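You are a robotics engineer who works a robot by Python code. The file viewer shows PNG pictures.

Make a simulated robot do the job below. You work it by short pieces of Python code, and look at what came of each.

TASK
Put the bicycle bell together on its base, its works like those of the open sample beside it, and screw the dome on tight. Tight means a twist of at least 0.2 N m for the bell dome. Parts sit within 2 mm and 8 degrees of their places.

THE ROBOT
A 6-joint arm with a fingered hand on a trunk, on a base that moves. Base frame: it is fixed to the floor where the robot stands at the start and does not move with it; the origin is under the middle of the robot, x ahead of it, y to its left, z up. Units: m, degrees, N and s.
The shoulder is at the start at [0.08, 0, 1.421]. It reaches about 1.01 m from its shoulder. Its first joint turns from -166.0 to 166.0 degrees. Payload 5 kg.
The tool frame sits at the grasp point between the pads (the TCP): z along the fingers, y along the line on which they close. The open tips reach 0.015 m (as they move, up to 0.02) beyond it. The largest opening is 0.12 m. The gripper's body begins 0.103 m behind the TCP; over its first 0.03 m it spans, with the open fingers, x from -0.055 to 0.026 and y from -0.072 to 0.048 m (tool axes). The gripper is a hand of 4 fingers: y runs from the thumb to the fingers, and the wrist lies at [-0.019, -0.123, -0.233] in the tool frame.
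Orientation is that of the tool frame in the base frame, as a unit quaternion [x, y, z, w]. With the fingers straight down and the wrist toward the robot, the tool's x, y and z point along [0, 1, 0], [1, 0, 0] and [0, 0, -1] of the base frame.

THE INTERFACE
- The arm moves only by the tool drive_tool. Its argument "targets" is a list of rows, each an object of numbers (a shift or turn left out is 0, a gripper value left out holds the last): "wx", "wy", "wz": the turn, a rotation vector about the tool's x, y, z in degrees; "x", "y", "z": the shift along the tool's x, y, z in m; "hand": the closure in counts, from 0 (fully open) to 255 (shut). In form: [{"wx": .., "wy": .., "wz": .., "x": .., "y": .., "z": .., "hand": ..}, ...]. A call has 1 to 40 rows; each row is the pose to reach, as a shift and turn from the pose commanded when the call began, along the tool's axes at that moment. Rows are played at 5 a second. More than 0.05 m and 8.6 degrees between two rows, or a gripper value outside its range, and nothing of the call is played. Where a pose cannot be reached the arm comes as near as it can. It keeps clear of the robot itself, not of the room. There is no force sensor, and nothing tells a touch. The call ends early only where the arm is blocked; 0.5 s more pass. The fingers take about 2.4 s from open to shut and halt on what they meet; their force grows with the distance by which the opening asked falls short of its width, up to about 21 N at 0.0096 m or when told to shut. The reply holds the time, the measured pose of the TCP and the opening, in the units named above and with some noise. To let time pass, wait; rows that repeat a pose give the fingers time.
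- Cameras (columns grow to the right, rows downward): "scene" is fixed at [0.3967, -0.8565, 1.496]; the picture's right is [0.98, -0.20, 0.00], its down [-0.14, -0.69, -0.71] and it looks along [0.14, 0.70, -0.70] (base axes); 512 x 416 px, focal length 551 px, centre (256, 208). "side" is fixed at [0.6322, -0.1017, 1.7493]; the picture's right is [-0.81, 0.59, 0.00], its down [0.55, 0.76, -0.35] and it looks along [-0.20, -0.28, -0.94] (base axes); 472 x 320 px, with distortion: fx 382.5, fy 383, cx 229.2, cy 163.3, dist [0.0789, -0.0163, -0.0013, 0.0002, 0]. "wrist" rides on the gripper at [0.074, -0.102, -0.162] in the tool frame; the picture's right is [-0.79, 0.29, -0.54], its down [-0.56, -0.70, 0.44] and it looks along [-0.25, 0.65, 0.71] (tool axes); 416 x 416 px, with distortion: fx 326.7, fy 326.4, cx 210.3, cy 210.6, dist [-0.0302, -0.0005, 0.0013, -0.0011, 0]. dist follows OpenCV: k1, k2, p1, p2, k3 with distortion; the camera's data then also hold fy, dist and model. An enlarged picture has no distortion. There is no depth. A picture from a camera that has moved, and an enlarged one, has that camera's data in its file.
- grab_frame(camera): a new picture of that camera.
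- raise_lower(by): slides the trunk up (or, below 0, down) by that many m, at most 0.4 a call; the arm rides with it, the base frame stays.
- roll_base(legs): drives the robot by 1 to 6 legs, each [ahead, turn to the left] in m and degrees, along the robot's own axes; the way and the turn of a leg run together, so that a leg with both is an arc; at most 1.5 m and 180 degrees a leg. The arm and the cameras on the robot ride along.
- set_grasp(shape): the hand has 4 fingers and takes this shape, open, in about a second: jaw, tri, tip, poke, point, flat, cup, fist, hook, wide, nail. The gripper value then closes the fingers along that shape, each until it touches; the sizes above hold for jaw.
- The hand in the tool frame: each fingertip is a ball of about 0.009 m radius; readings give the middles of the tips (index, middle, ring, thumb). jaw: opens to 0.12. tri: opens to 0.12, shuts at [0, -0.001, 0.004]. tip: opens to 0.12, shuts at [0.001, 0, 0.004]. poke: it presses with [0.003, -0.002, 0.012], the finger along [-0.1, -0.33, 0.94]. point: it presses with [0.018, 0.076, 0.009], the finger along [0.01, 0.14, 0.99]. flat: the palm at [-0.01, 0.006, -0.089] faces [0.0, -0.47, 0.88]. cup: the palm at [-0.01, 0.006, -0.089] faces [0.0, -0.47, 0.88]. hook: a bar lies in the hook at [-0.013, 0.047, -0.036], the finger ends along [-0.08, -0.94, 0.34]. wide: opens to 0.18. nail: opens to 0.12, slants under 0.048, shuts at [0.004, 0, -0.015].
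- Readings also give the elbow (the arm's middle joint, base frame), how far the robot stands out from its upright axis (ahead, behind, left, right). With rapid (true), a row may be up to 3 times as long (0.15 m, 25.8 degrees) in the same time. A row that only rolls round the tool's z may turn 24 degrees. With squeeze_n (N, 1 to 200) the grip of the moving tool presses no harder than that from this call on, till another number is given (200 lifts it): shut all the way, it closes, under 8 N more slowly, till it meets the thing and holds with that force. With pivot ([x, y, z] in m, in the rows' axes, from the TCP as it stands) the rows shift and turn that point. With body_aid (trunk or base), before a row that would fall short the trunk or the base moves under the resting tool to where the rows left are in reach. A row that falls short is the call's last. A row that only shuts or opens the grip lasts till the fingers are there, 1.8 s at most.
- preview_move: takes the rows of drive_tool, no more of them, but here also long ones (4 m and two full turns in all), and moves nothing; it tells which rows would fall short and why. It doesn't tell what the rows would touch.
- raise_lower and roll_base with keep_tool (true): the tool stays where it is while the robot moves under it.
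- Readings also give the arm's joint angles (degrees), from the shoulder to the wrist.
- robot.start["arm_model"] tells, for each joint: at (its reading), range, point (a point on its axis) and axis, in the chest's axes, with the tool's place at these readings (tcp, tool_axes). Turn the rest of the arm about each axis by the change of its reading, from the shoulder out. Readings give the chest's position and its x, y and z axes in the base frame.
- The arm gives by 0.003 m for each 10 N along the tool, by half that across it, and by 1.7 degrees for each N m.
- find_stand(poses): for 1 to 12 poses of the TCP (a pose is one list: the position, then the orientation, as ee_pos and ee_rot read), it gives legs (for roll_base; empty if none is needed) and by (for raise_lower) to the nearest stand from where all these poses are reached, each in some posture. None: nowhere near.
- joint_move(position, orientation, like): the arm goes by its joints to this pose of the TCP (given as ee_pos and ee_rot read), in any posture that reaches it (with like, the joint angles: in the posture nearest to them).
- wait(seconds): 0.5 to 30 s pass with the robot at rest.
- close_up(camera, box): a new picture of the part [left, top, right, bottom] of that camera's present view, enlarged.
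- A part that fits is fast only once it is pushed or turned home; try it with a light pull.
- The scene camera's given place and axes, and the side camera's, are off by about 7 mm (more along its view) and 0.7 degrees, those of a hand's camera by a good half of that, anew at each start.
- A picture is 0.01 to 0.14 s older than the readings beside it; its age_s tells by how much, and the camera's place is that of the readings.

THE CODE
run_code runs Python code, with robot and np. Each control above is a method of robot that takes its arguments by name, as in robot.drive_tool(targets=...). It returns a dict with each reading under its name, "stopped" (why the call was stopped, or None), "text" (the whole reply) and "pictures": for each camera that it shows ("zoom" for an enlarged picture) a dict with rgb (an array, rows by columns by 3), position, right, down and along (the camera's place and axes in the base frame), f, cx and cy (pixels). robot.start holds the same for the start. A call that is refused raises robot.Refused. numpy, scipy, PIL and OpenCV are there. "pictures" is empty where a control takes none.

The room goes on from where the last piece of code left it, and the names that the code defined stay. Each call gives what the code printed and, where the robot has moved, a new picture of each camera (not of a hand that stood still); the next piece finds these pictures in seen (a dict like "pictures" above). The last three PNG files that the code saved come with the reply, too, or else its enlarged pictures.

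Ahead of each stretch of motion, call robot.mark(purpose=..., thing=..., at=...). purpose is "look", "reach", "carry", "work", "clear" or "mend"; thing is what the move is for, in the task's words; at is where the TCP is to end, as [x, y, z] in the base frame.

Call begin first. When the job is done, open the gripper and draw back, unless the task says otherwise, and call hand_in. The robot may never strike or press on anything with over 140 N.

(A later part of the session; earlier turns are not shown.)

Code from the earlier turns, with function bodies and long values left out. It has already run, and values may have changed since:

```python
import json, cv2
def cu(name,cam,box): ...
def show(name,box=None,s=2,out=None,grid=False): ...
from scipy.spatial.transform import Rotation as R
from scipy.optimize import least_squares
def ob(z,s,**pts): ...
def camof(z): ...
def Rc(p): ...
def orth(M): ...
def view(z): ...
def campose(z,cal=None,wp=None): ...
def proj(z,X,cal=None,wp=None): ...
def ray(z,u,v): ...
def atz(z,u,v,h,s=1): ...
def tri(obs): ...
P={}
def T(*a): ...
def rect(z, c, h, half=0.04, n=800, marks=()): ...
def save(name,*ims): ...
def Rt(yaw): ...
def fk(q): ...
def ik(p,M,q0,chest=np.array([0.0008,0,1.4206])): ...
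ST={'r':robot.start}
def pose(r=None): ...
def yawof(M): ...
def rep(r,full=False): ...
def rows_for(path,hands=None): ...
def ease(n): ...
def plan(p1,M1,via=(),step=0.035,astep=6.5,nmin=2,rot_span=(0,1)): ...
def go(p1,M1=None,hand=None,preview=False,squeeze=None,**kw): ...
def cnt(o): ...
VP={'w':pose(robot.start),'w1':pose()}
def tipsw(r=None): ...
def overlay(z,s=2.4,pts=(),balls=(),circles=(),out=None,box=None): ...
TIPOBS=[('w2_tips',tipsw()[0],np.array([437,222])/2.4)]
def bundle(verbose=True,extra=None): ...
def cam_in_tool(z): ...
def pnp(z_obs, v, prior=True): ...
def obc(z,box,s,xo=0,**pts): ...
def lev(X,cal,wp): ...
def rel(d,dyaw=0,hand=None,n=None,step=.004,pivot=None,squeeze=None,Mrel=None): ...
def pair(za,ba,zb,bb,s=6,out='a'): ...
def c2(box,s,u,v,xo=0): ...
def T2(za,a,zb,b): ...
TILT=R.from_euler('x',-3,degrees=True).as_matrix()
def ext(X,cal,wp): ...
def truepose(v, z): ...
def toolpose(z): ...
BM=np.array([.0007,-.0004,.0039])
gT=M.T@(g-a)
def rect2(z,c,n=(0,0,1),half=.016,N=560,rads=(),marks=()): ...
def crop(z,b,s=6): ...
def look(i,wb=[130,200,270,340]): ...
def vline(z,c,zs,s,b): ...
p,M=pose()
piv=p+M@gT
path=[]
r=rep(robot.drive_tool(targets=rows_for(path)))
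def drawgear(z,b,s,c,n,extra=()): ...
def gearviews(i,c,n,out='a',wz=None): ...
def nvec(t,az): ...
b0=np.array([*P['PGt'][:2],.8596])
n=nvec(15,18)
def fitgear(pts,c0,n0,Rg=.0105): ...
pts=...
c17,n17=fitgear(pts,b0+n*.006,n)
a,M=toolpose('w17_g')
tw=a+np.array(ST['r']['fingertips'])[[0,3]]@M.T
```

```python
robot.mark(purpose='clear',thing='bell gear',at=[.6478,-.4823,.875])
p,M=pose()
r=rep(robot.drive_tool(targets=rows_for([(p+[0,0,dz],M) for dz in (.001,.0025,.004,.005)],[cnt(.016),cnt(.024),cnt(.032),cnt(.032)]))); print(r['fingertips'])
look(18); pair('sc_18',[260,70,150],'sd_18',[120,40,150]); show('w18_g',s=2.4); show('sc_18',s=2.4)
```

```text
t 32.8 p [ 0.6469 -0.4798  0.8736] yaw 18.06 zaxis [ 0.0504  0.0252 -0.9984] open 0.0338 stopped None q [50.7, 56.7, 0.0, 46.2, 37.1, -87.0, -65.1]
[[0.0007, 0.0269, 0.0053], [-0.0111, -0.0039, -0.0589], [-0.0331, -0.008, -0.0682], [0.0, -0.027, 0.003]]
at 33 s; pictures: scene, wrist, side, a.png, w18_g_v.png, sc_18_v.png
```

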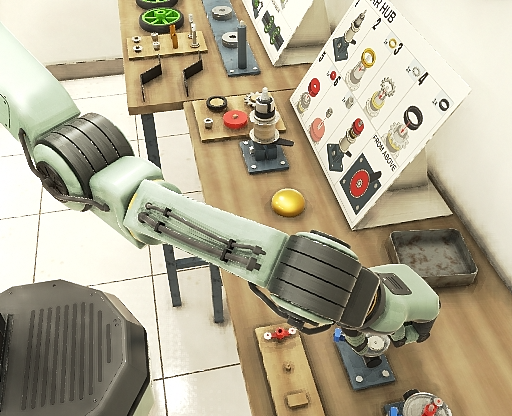

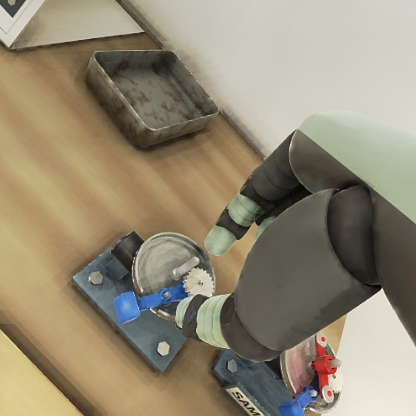

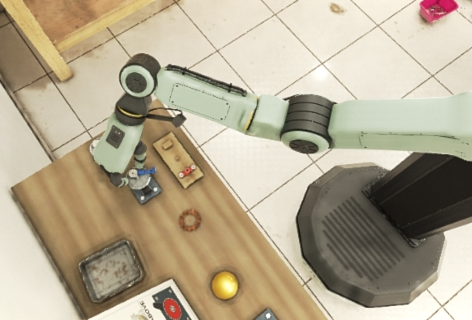

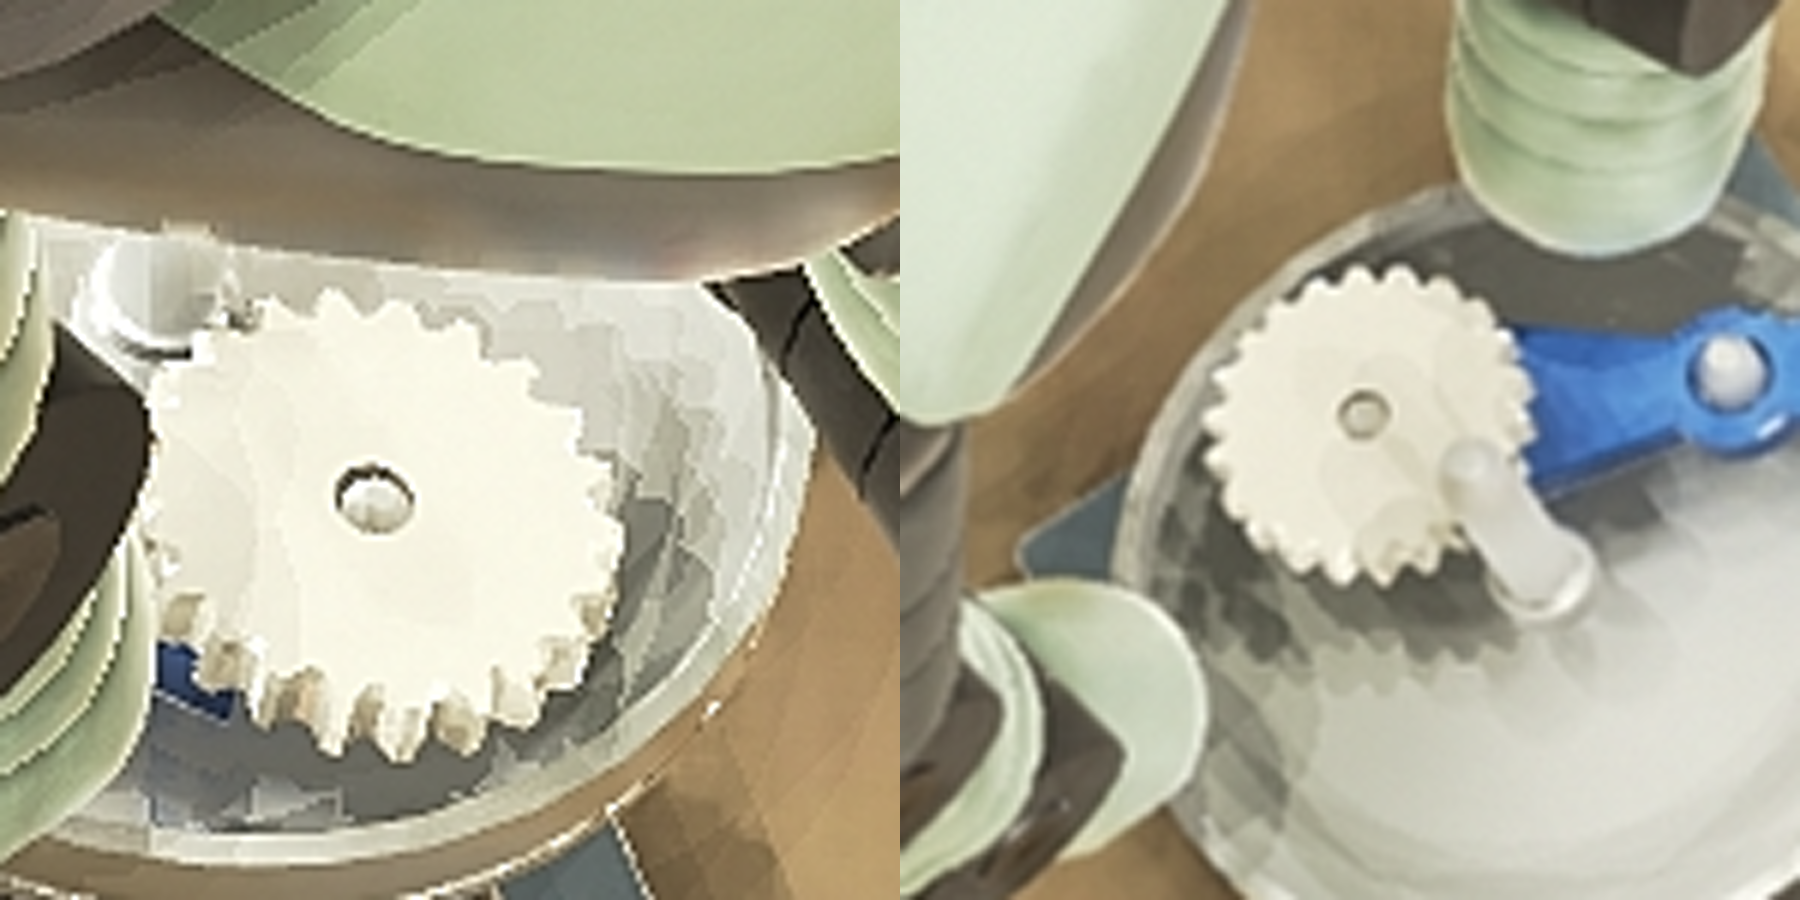

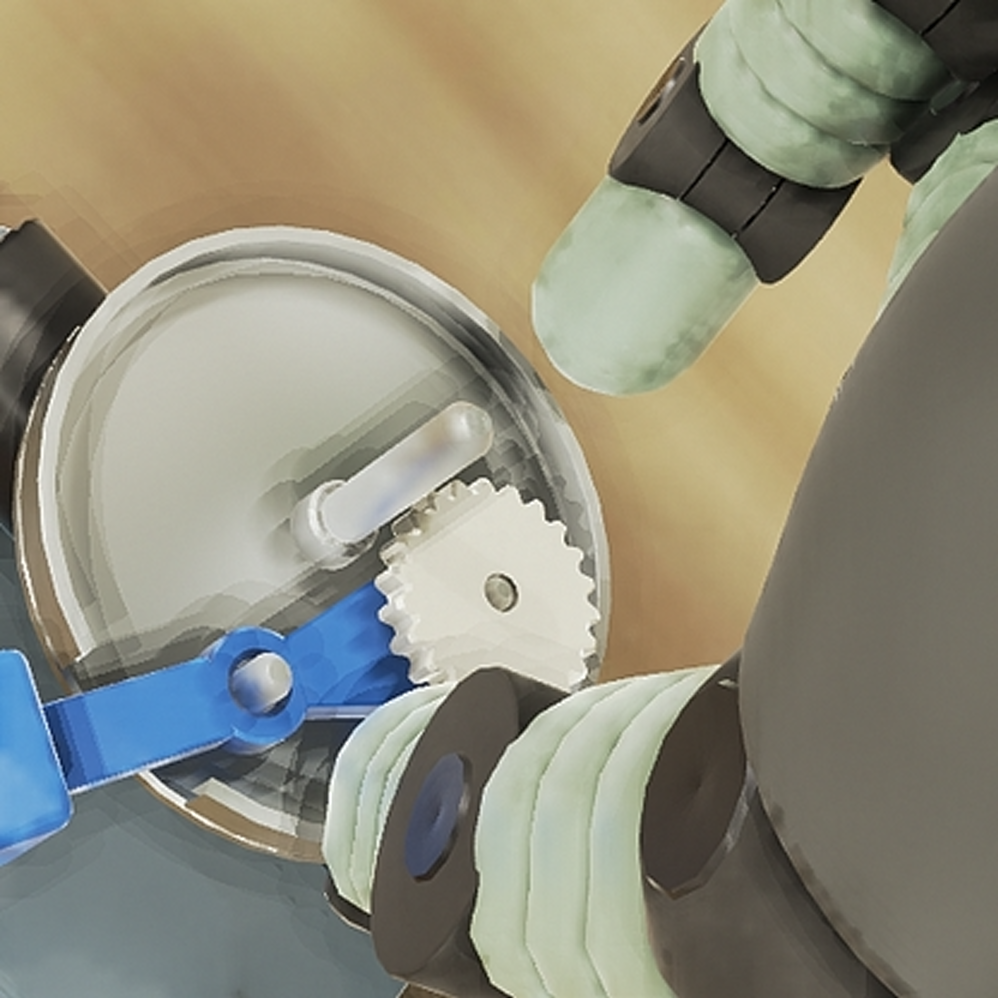

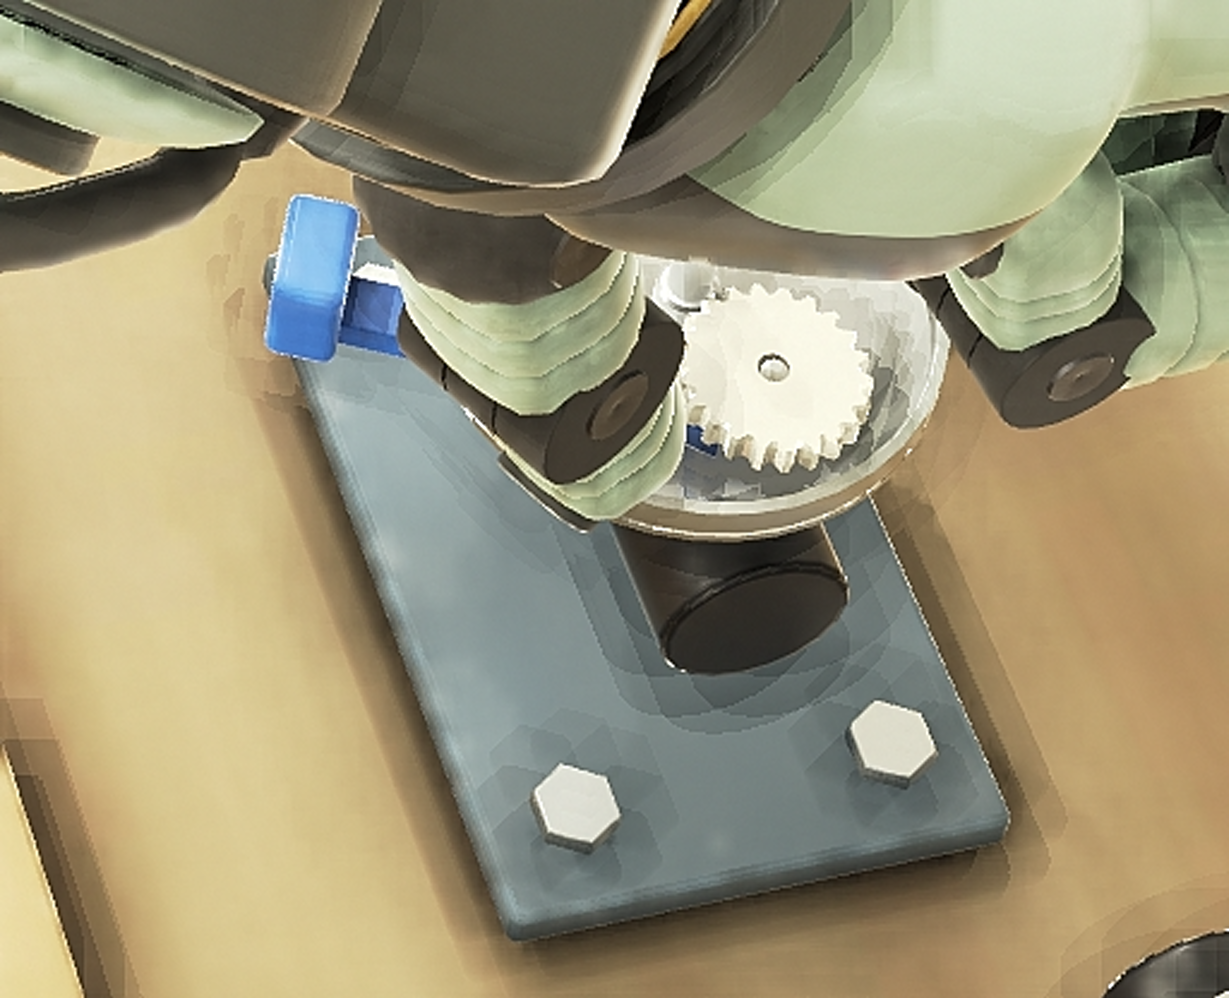

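```python
g=T2('sc_18',c2([260,70],6,374,498),'sd_18',c2([120,40],6,1364,413,900)); print(g-P['PGt'],P['sGh'][2])
Mr=Rt(-89.5)@TILT
tg=P['Rh']+[0,0,-.0027]-Mr@BM; print(tg)
p,M=pose()
robot.mark(purpose='reach',thing='bell rotor',at=[float(x) for x in tg])
r=go(tg+[0,0,.018],Mr,hand=cnt(.028),via=[p+[0,0,.045],tg+[0,0,.075]],step=.016,rot_span=(.13,.92))
VP['w19']=pose(); print(r['fingertips'],tipsw()[[0,3]])
cu('w19_r','wrist',[120,210,260,350]); overlay('w19_r',pts=[P[k] for k in ['Rh','RA','RB']],balls=tipsw()[[0,3]])
cu('sc_19','scene',[320,312,405,395]); show('sc_19',s=2.4)
cu('w19_b','wrist',[0,90,140,230]); overlay('w19_b',pts=[P[k] for k in ['Pt','PLt','PGt','b1','b2']])
```

```text
[ 0.6466 -0.4821  0.8613] 0.2 0.1
[-0.0003  0.     -0.0001] 0.8613503402583148
[ 0.5315 -0.421   0.8331]
t 37.3 p [ 0.5317 -0.4216  0.851 ] yaw -89.77 zaxis [ 0.0021 -0.054  -0.9985] open 0.0283 stopped None q [33.6, 27.3, 0.0, 98.9, -32.8, -99.4, 42.8]
[[0.0013, 0.0237, 0.0051], [-0.0111, -0.0039, -0.0557], [-0.0336, -0.0077, -0.0652], [0.0005, -0.0261, 0.0038]] [[ 0.5331 -0.4455  0.8472]
 [ 0.5321 -0.3957  0.8458]]
at 37 s; pictures: scene, wrist, side, w19_r_o.png, sc_19_v.png, w19_b_o.png
```

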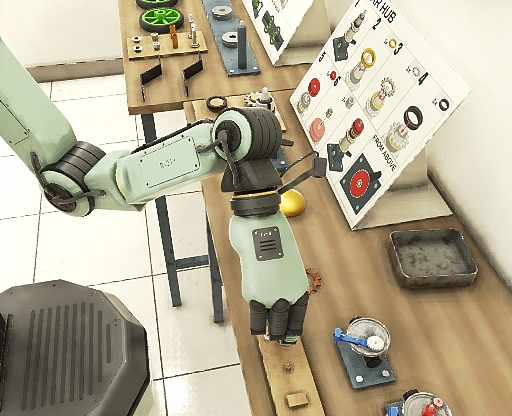

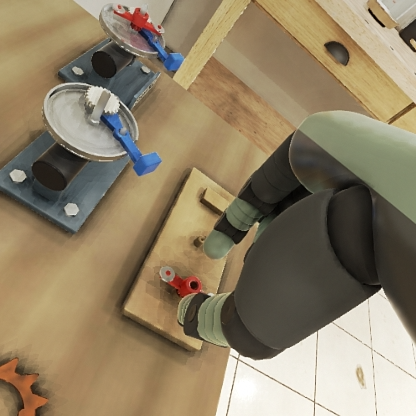

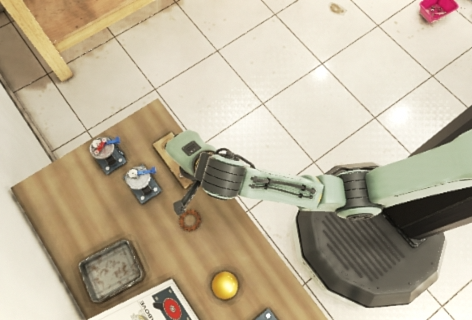

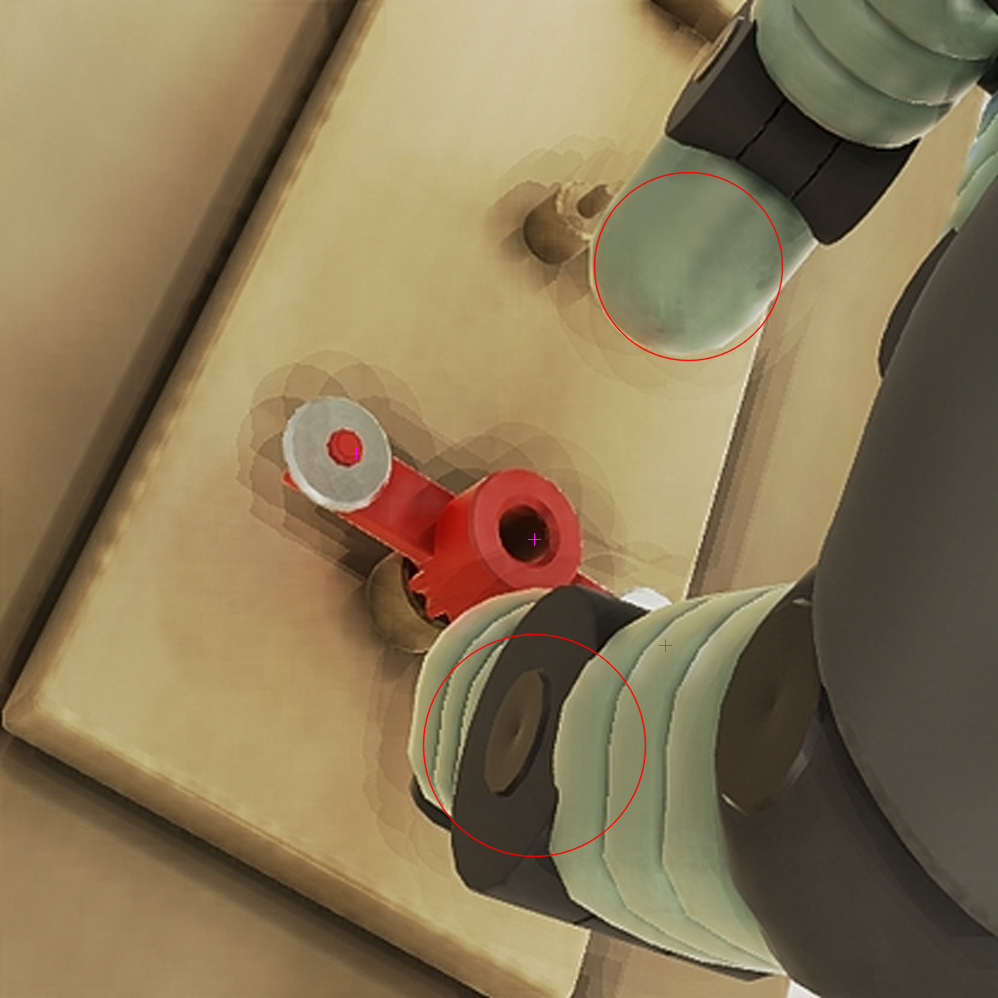

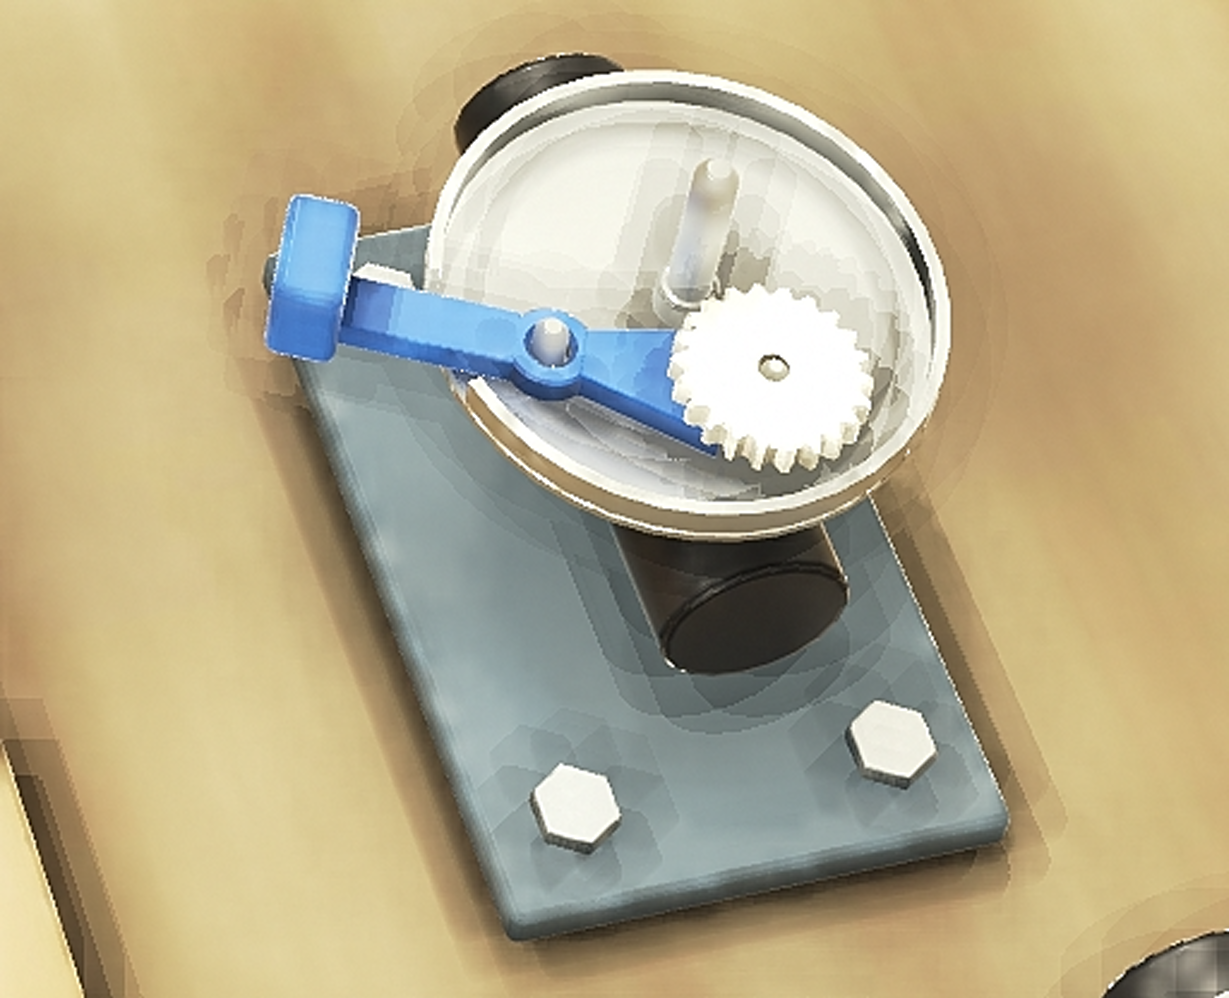

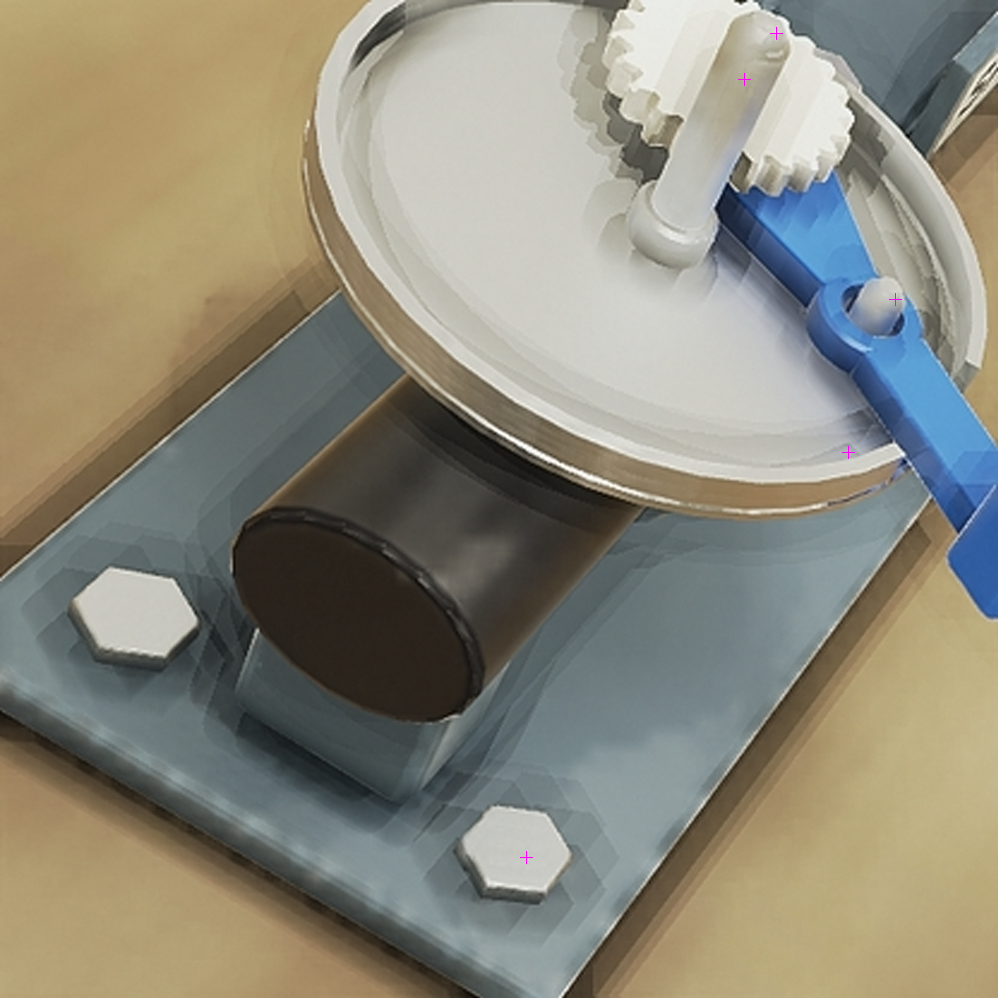

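```python
ob('w19_r',2.4,Rh=(527,531),RB=(348,445)); ob('w19_b',2.4,Pt=(765,24),PLt=(886,288),b1=(517,849),b4=(136,611))
TIPOBS.append(('w19_r',tipsw()[0],np.array([684,262])/2.4))
bundle(verbose=['Rh','RB','RA','Pt','PGt','sRA','sRB','spad','sPt','PLt'])
CT=[cam_in_tool(z) for z in ['w_base','w1_board','w2_board','w3_l','w4_l','w5_l','w6_l','w7_l','w8_l','w9_g','w10_g','w11_g','w12_g','w13_g','w14_g','w15_g','w16_g','w17_g','w18_g','w19_r']]
ct=np.mean([a for a,b in CT],0); CR=orth(np.mean([b for a,b in CT],0)); print(ct)
cu('sd_19','side',[100,155,178,208]); show('sd_19',s=2.4)
print('pad',atz('sc_19',318,247,P['spad'][2],2.4)-P['Pt'],P['spad']-P['sPt'])
a,M=toolpose('w19_r'); tg=P['Rh']+[0,0,-.0027]-M@BM; print(a,tg-a)
r=rel(tg-a,step=.005,hand=cnt(.022))
VP['w20']=pose(); print(r['fingertips'],tipsw()[[0,3]])
cu('w20_r','wrist',[120,210,260,350]); overlay('w20_r',pts=[P[k] for k in ['Rh','RA','RB']],balls=tipsw()[[0,3]])
cu('w20_b','wrist',[0,70,140,210]); overlay('w20_b',pts=[P[k] for k in ['Pt','PLt','b1','b4']])
```

```text
scene [ 8.4192 -7.5357 10.078 ] [1.0823 0.3254 0.0678]
side [-1.4485  1.4268 -0.326 ] [-0.0484  0.0426 -0.1727]
wrist [-1.4593  0.4483  0.0668] [-0.3676  0.0978 -0.1244]
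w [-0.23 -0.37  0.23] [-0.02  0.02  0.13]
w1 [-0.3   0.48 -0.5 ] [0.15 0.02 0.03]
w10 [-1.41  0.7   0.45] [-0.02 -0.07 -0.18]
w12 [ 0.82 -0.39 -0.22] [-0.06 -0.1   0.03]
w19 [-0.67  0.07  0.04] [ 0.03  0.01 -0.07]
w2 [ 0.36 -0.03  0.27] [ 0.02 -0.03 -0.01]
w3 [ 0.36  0.15 -0.04] [ 0.04 -0.03  0.03]
w5 [ 0.18 -0.04 -1.18] [ 0.02 -0.14  0.07]
w9 [ 0.99 -0.09  0.4 ] [-0.17  0.08 -0.21]
PGt [ 0.6469 -0.4823  0.8613] [0.5, 1.1, 0.3, 0.6]
PLt [ 0.6248 -0.4719  0.8601] [0.5, 0.8, 1.7, 1.2, 0.4, 0.6, 0.7, 0.6]
Pt [ 0.6428 -0.4677  0.8795] [0.5, 0.5, 0.5, 0.5, 0.8, 0.1, 0.7, 0.4, 0.5, 0.4]
RA [ 0.5143 -0.4211  0.8282] [0.3, 0.2, 0.2, 0.2, 0.2]
RB [ 0.5502 -0.4207  0.8283] [0.4, 0.3, 0.3, 0.1, 0.2, 0.1]
Rh [ 0.5323 -0.4209  0.8319] [0.2, 0.8, 0.5, 0.4, 0.4, 0.2]
sPt [ 0.6741 -0.5873  0.8794] [0.7, 0.8, 0.3, 0.8, 0.8, 1.0]
sRA [ 0.6585 -0.5966  0.8677] [0.5, 0.3, 0.7, 0.2]
sRB [ 0.6895 -0.5783  0.8678] [0.2, 0.6, 0.4, 0.5, 0.5]
spad [ 0.6315 -0.5794  0.8656] [0.3, 1.9, 0.2]
[ 0.0743 -0.1022 -0.1606]
pad [-0.0419  0.0077 -0.0138] [-0.0426  0.0079 -0.0138]
[ 0.5315 -0.4209  0.8511] [ 0.     -0.0001 -0.018 ]
t 38.4 p [ 0.5303 -0.4216  0.8325] yaw -89.76 zaxis [-0.0039 -0.054  -0.9985] open 0.02 stopped None q [33.6, 26.0, 0.0, 97.7, -32.6, -97.2, 44.1]
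[[0.0014, 0.0202, 0.0054], [-0.0119, -0.0039, -0.0559], [-0.0336, -0.0077, -0.0652], [0.0001, -0.0211, 0.0047]] [[ 0.5318 -0.4421  0.8282]
 [ 0.5303 -0.4008  0.8267]]
at 38 s; pictures: scene, wrist, side, sd_19_v.png, w20_r_o.png, w20_b_o.png
```

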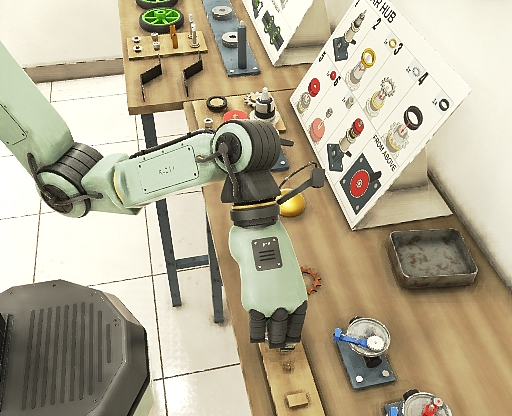

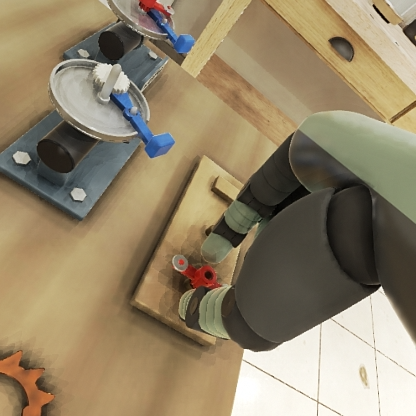

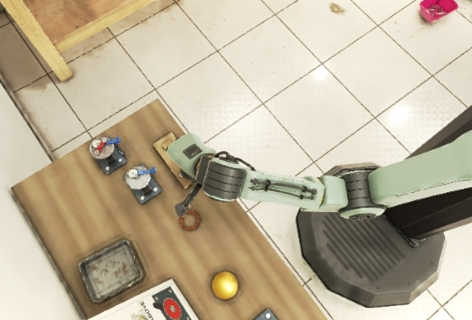

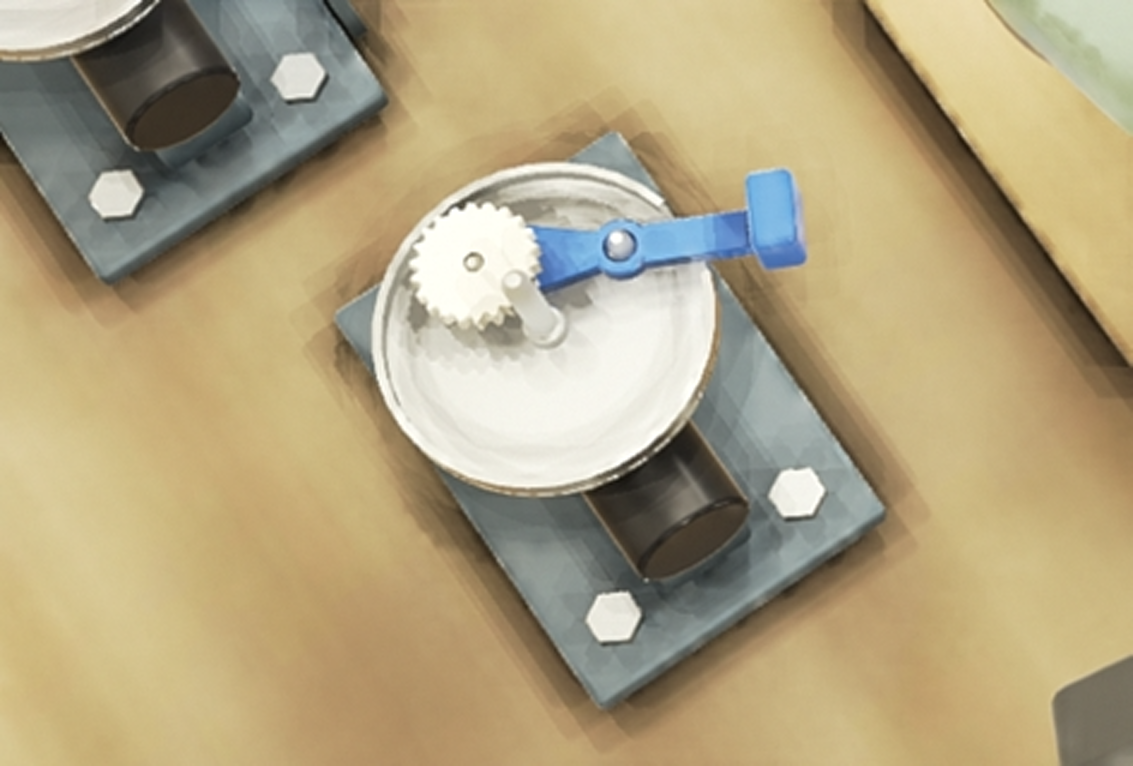

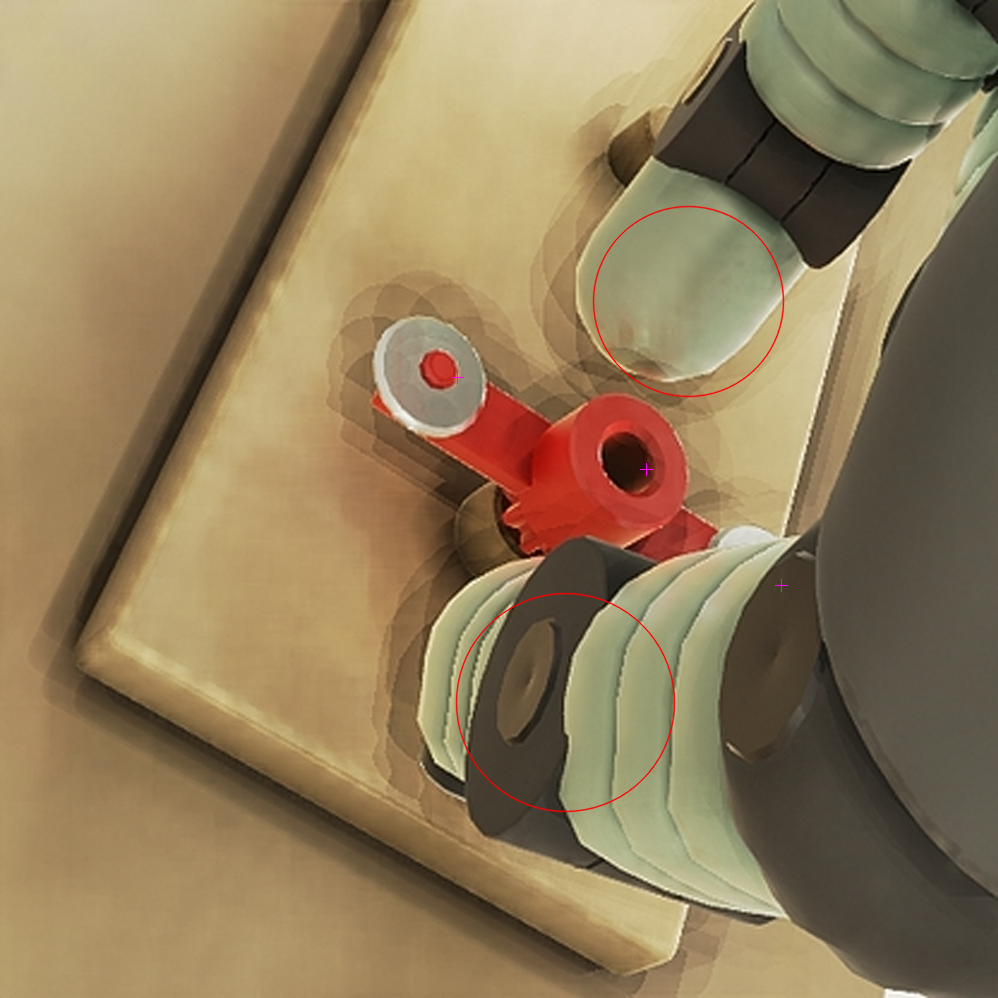

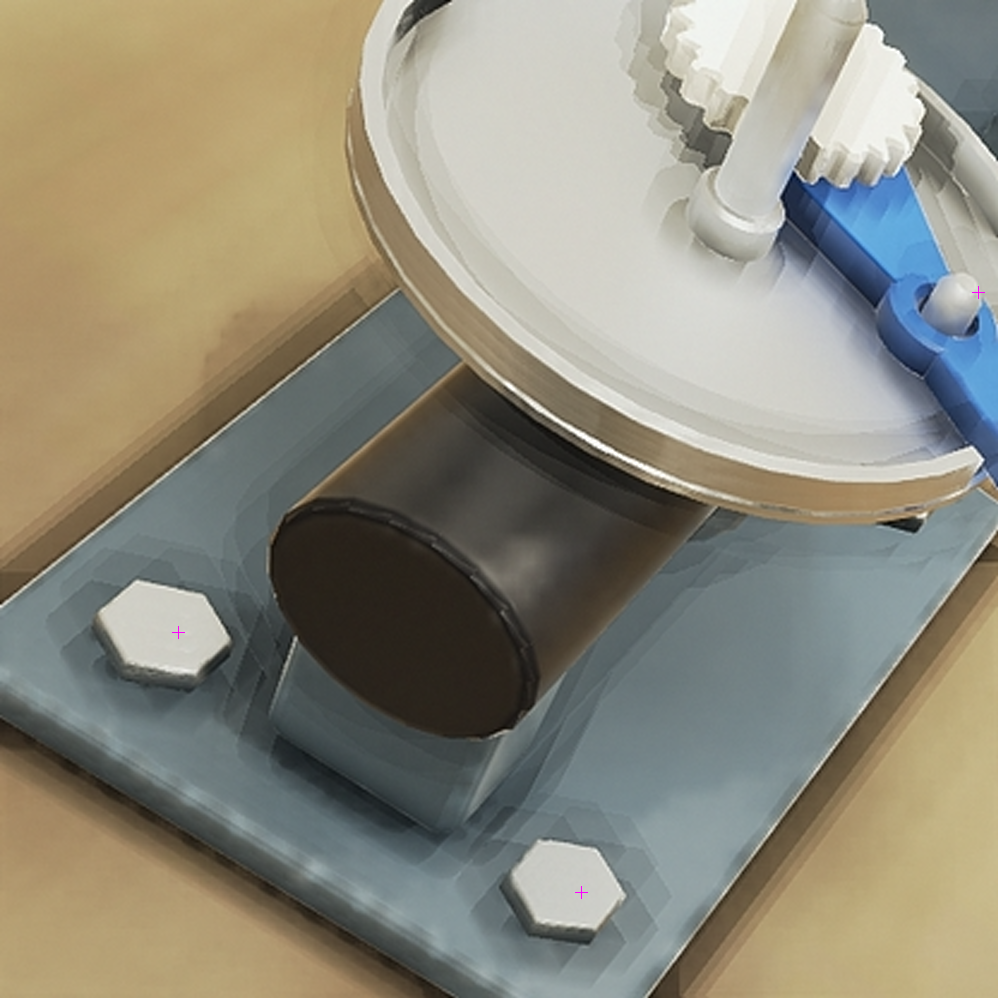

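```python
pnp([('w20_r',P['Rh'],np.array([630,459])/2.4),('w20_r',P['RB'],np.array([442,367])/2.4),('w20_b',P['b1'],np.array([567,884])/2.4),('w20_b',P['b4'],np.array([164,626])/2.4),('w20_b',P['PLt'],np.array([963,283])/2.4)],'w20')
a,M=toolpose('w20_r'); e=M.T@(P['Rh']-a)-BM; print(a,'hub top from ball middle',e)
d=M@np.array([e[0],e[1]*.5,e[2]+.0027]); print(d)
p,M=pose()
rows=rows_for([(p+d,M)]*3,[cnt(.016),cnt(.016),255])
r=rep(robot.drive_tool(targets=rows,squeeze_n=6)); print(r['fingertips'])
VP['w21']=pose()
cu('w21_r','wrist',[120,210,260,350]); show('w21_r',s=2.4)
cu('w21_b','wrist',[0,70,140,210]); show('w21_b',s=2.4)
```

```text
w20 [-1.04  0.41  0.72] [ 0.01  0.05 -0.11] [ 0.6  0.2  0.2 -0.   0.1 -0.  -0.3 -0.9 -0.2  0.8]
[ 0.5307 -0.421   0.8326] hub top from ball middle [ 0.0008  0.0002 -0.0032]
[ 0.0008 -0.0001  0.0005]
t 40.3 p [ 0.5324 -0.4216  0.8328] yaw -89.77 zaxis [ 0.0001 -0.054  -0.9985] open 0.0093 stopped None q [33.6, 26.1, 0.0, 97.5, -32.6, -97.2, 44.1]
[[0.0028, 0.0106, 0.0053], [-0.0106, -0.0046, -0.0619], [-0.0333, -0.0082, -0.0725], [-0.0004, -0.0148, 0.0029]]
at 40 s; pictures: scene, wrist, side, w21_r_v.png, w21_b_v.png
```

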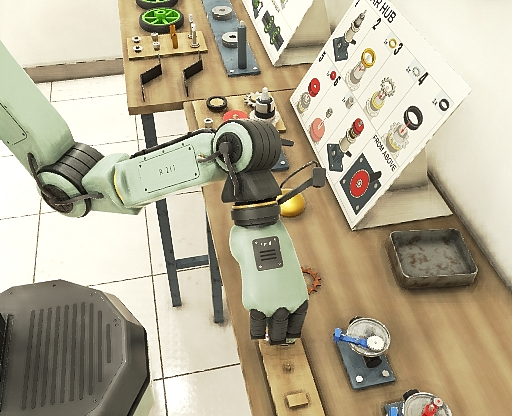

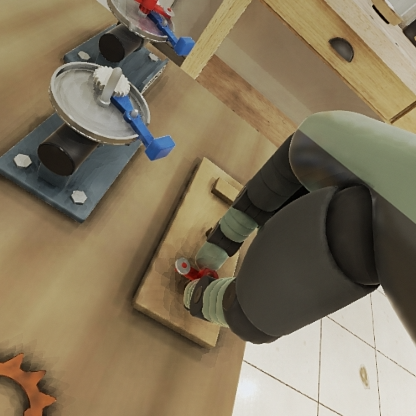

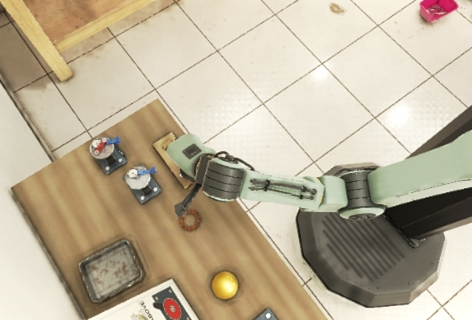

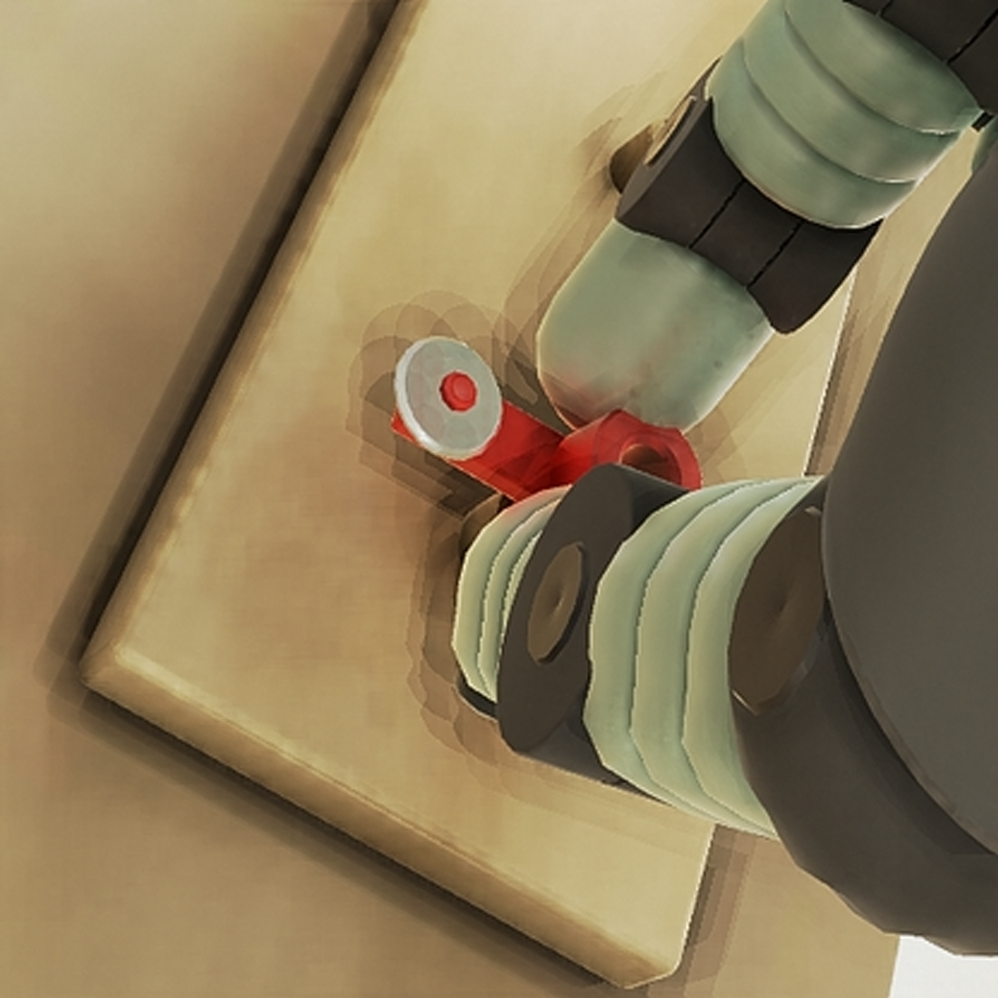

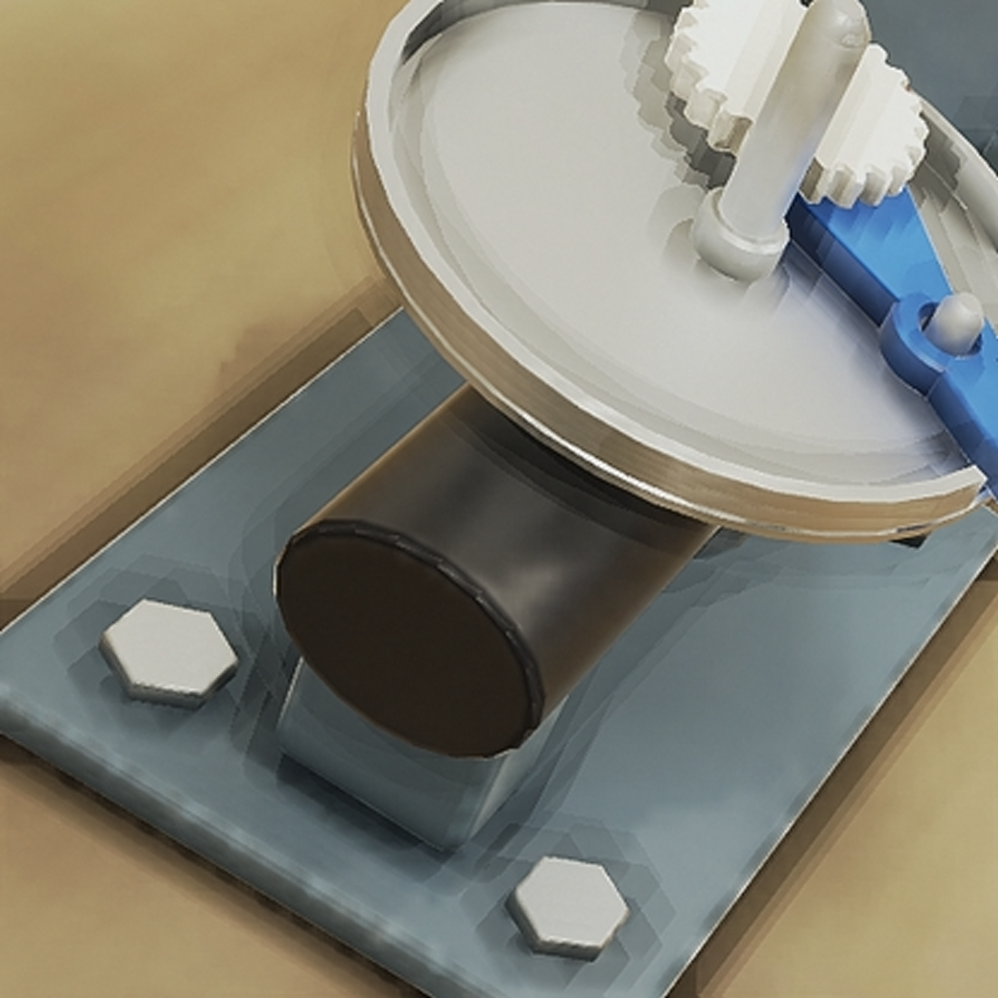

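```python
pnp([('w21_b',P['b1'],np.array([571,902])/2.4),('w21_b',P['b4'],np.array([171,646])/2.4),('w21_b',P['PLt'],np.array([967,301])/2.4)],'w21')
rb=atz('w21_r',460,388,P['RB'][2],2.4); print(rb-P['RB'],proj('w21_r',P['Rh'])*2.4)
a,M=toolpose('w21_r'); rT=M.T@(P['Rh']+[-.0003,-.0005,0]-a); print(rT)
p,M0=pose(); M1=R.from_euler('z',30,degrees=True).as_matrix()@M0
tgt=np.array([P['Pt'][0],P['Pt'][1],.8995])-M1@rT; print(tgt)
robot.mark(purpose='carry',thing='bell rotor',at=[float(tgt[0]),float(tgt[1]),.875])
r=go(tgt,M1,via=[p+[0,0,.075],tgt+[-.02,0.008,.012]],step=.018,rot_span=(.15,.9))
look(22,[120,210,260,350]); cu('w22_b','wrist',[50,230,190,370])
overlay('w22_g',pts=[P[k] for k in ['Pt','PLt','PGt']]); show('sc_22',s=2.4); show('sd_22',s=2.4)
```

```text
w21 [-1.14  0.9  -0.79] [ 0.16  0.03 -0.11] [ 1.1  0.1 -0.9 -0.7 -0.1  1. ]
[-0.0011 -0.0003  0.    ] [637.9079 475.8874]
[ 0.     -0.0006  0.0009]
[ 0.6431 -0.4682  0.9005]
t 43.0 p [ 0.6439 -0.4675  0.9014] yaw -60.09 zaxis [ 0.0269 -0.0466 -0.9986] open 0.0093 stopped None q [36.9, 41.1, 0.0, 82.8, -14.7, -86.3, 19.2]
at 43 s; pictures: scene, wrist, side, w22_g_o.png, sc_22_v.png, sd_22_v.png
```

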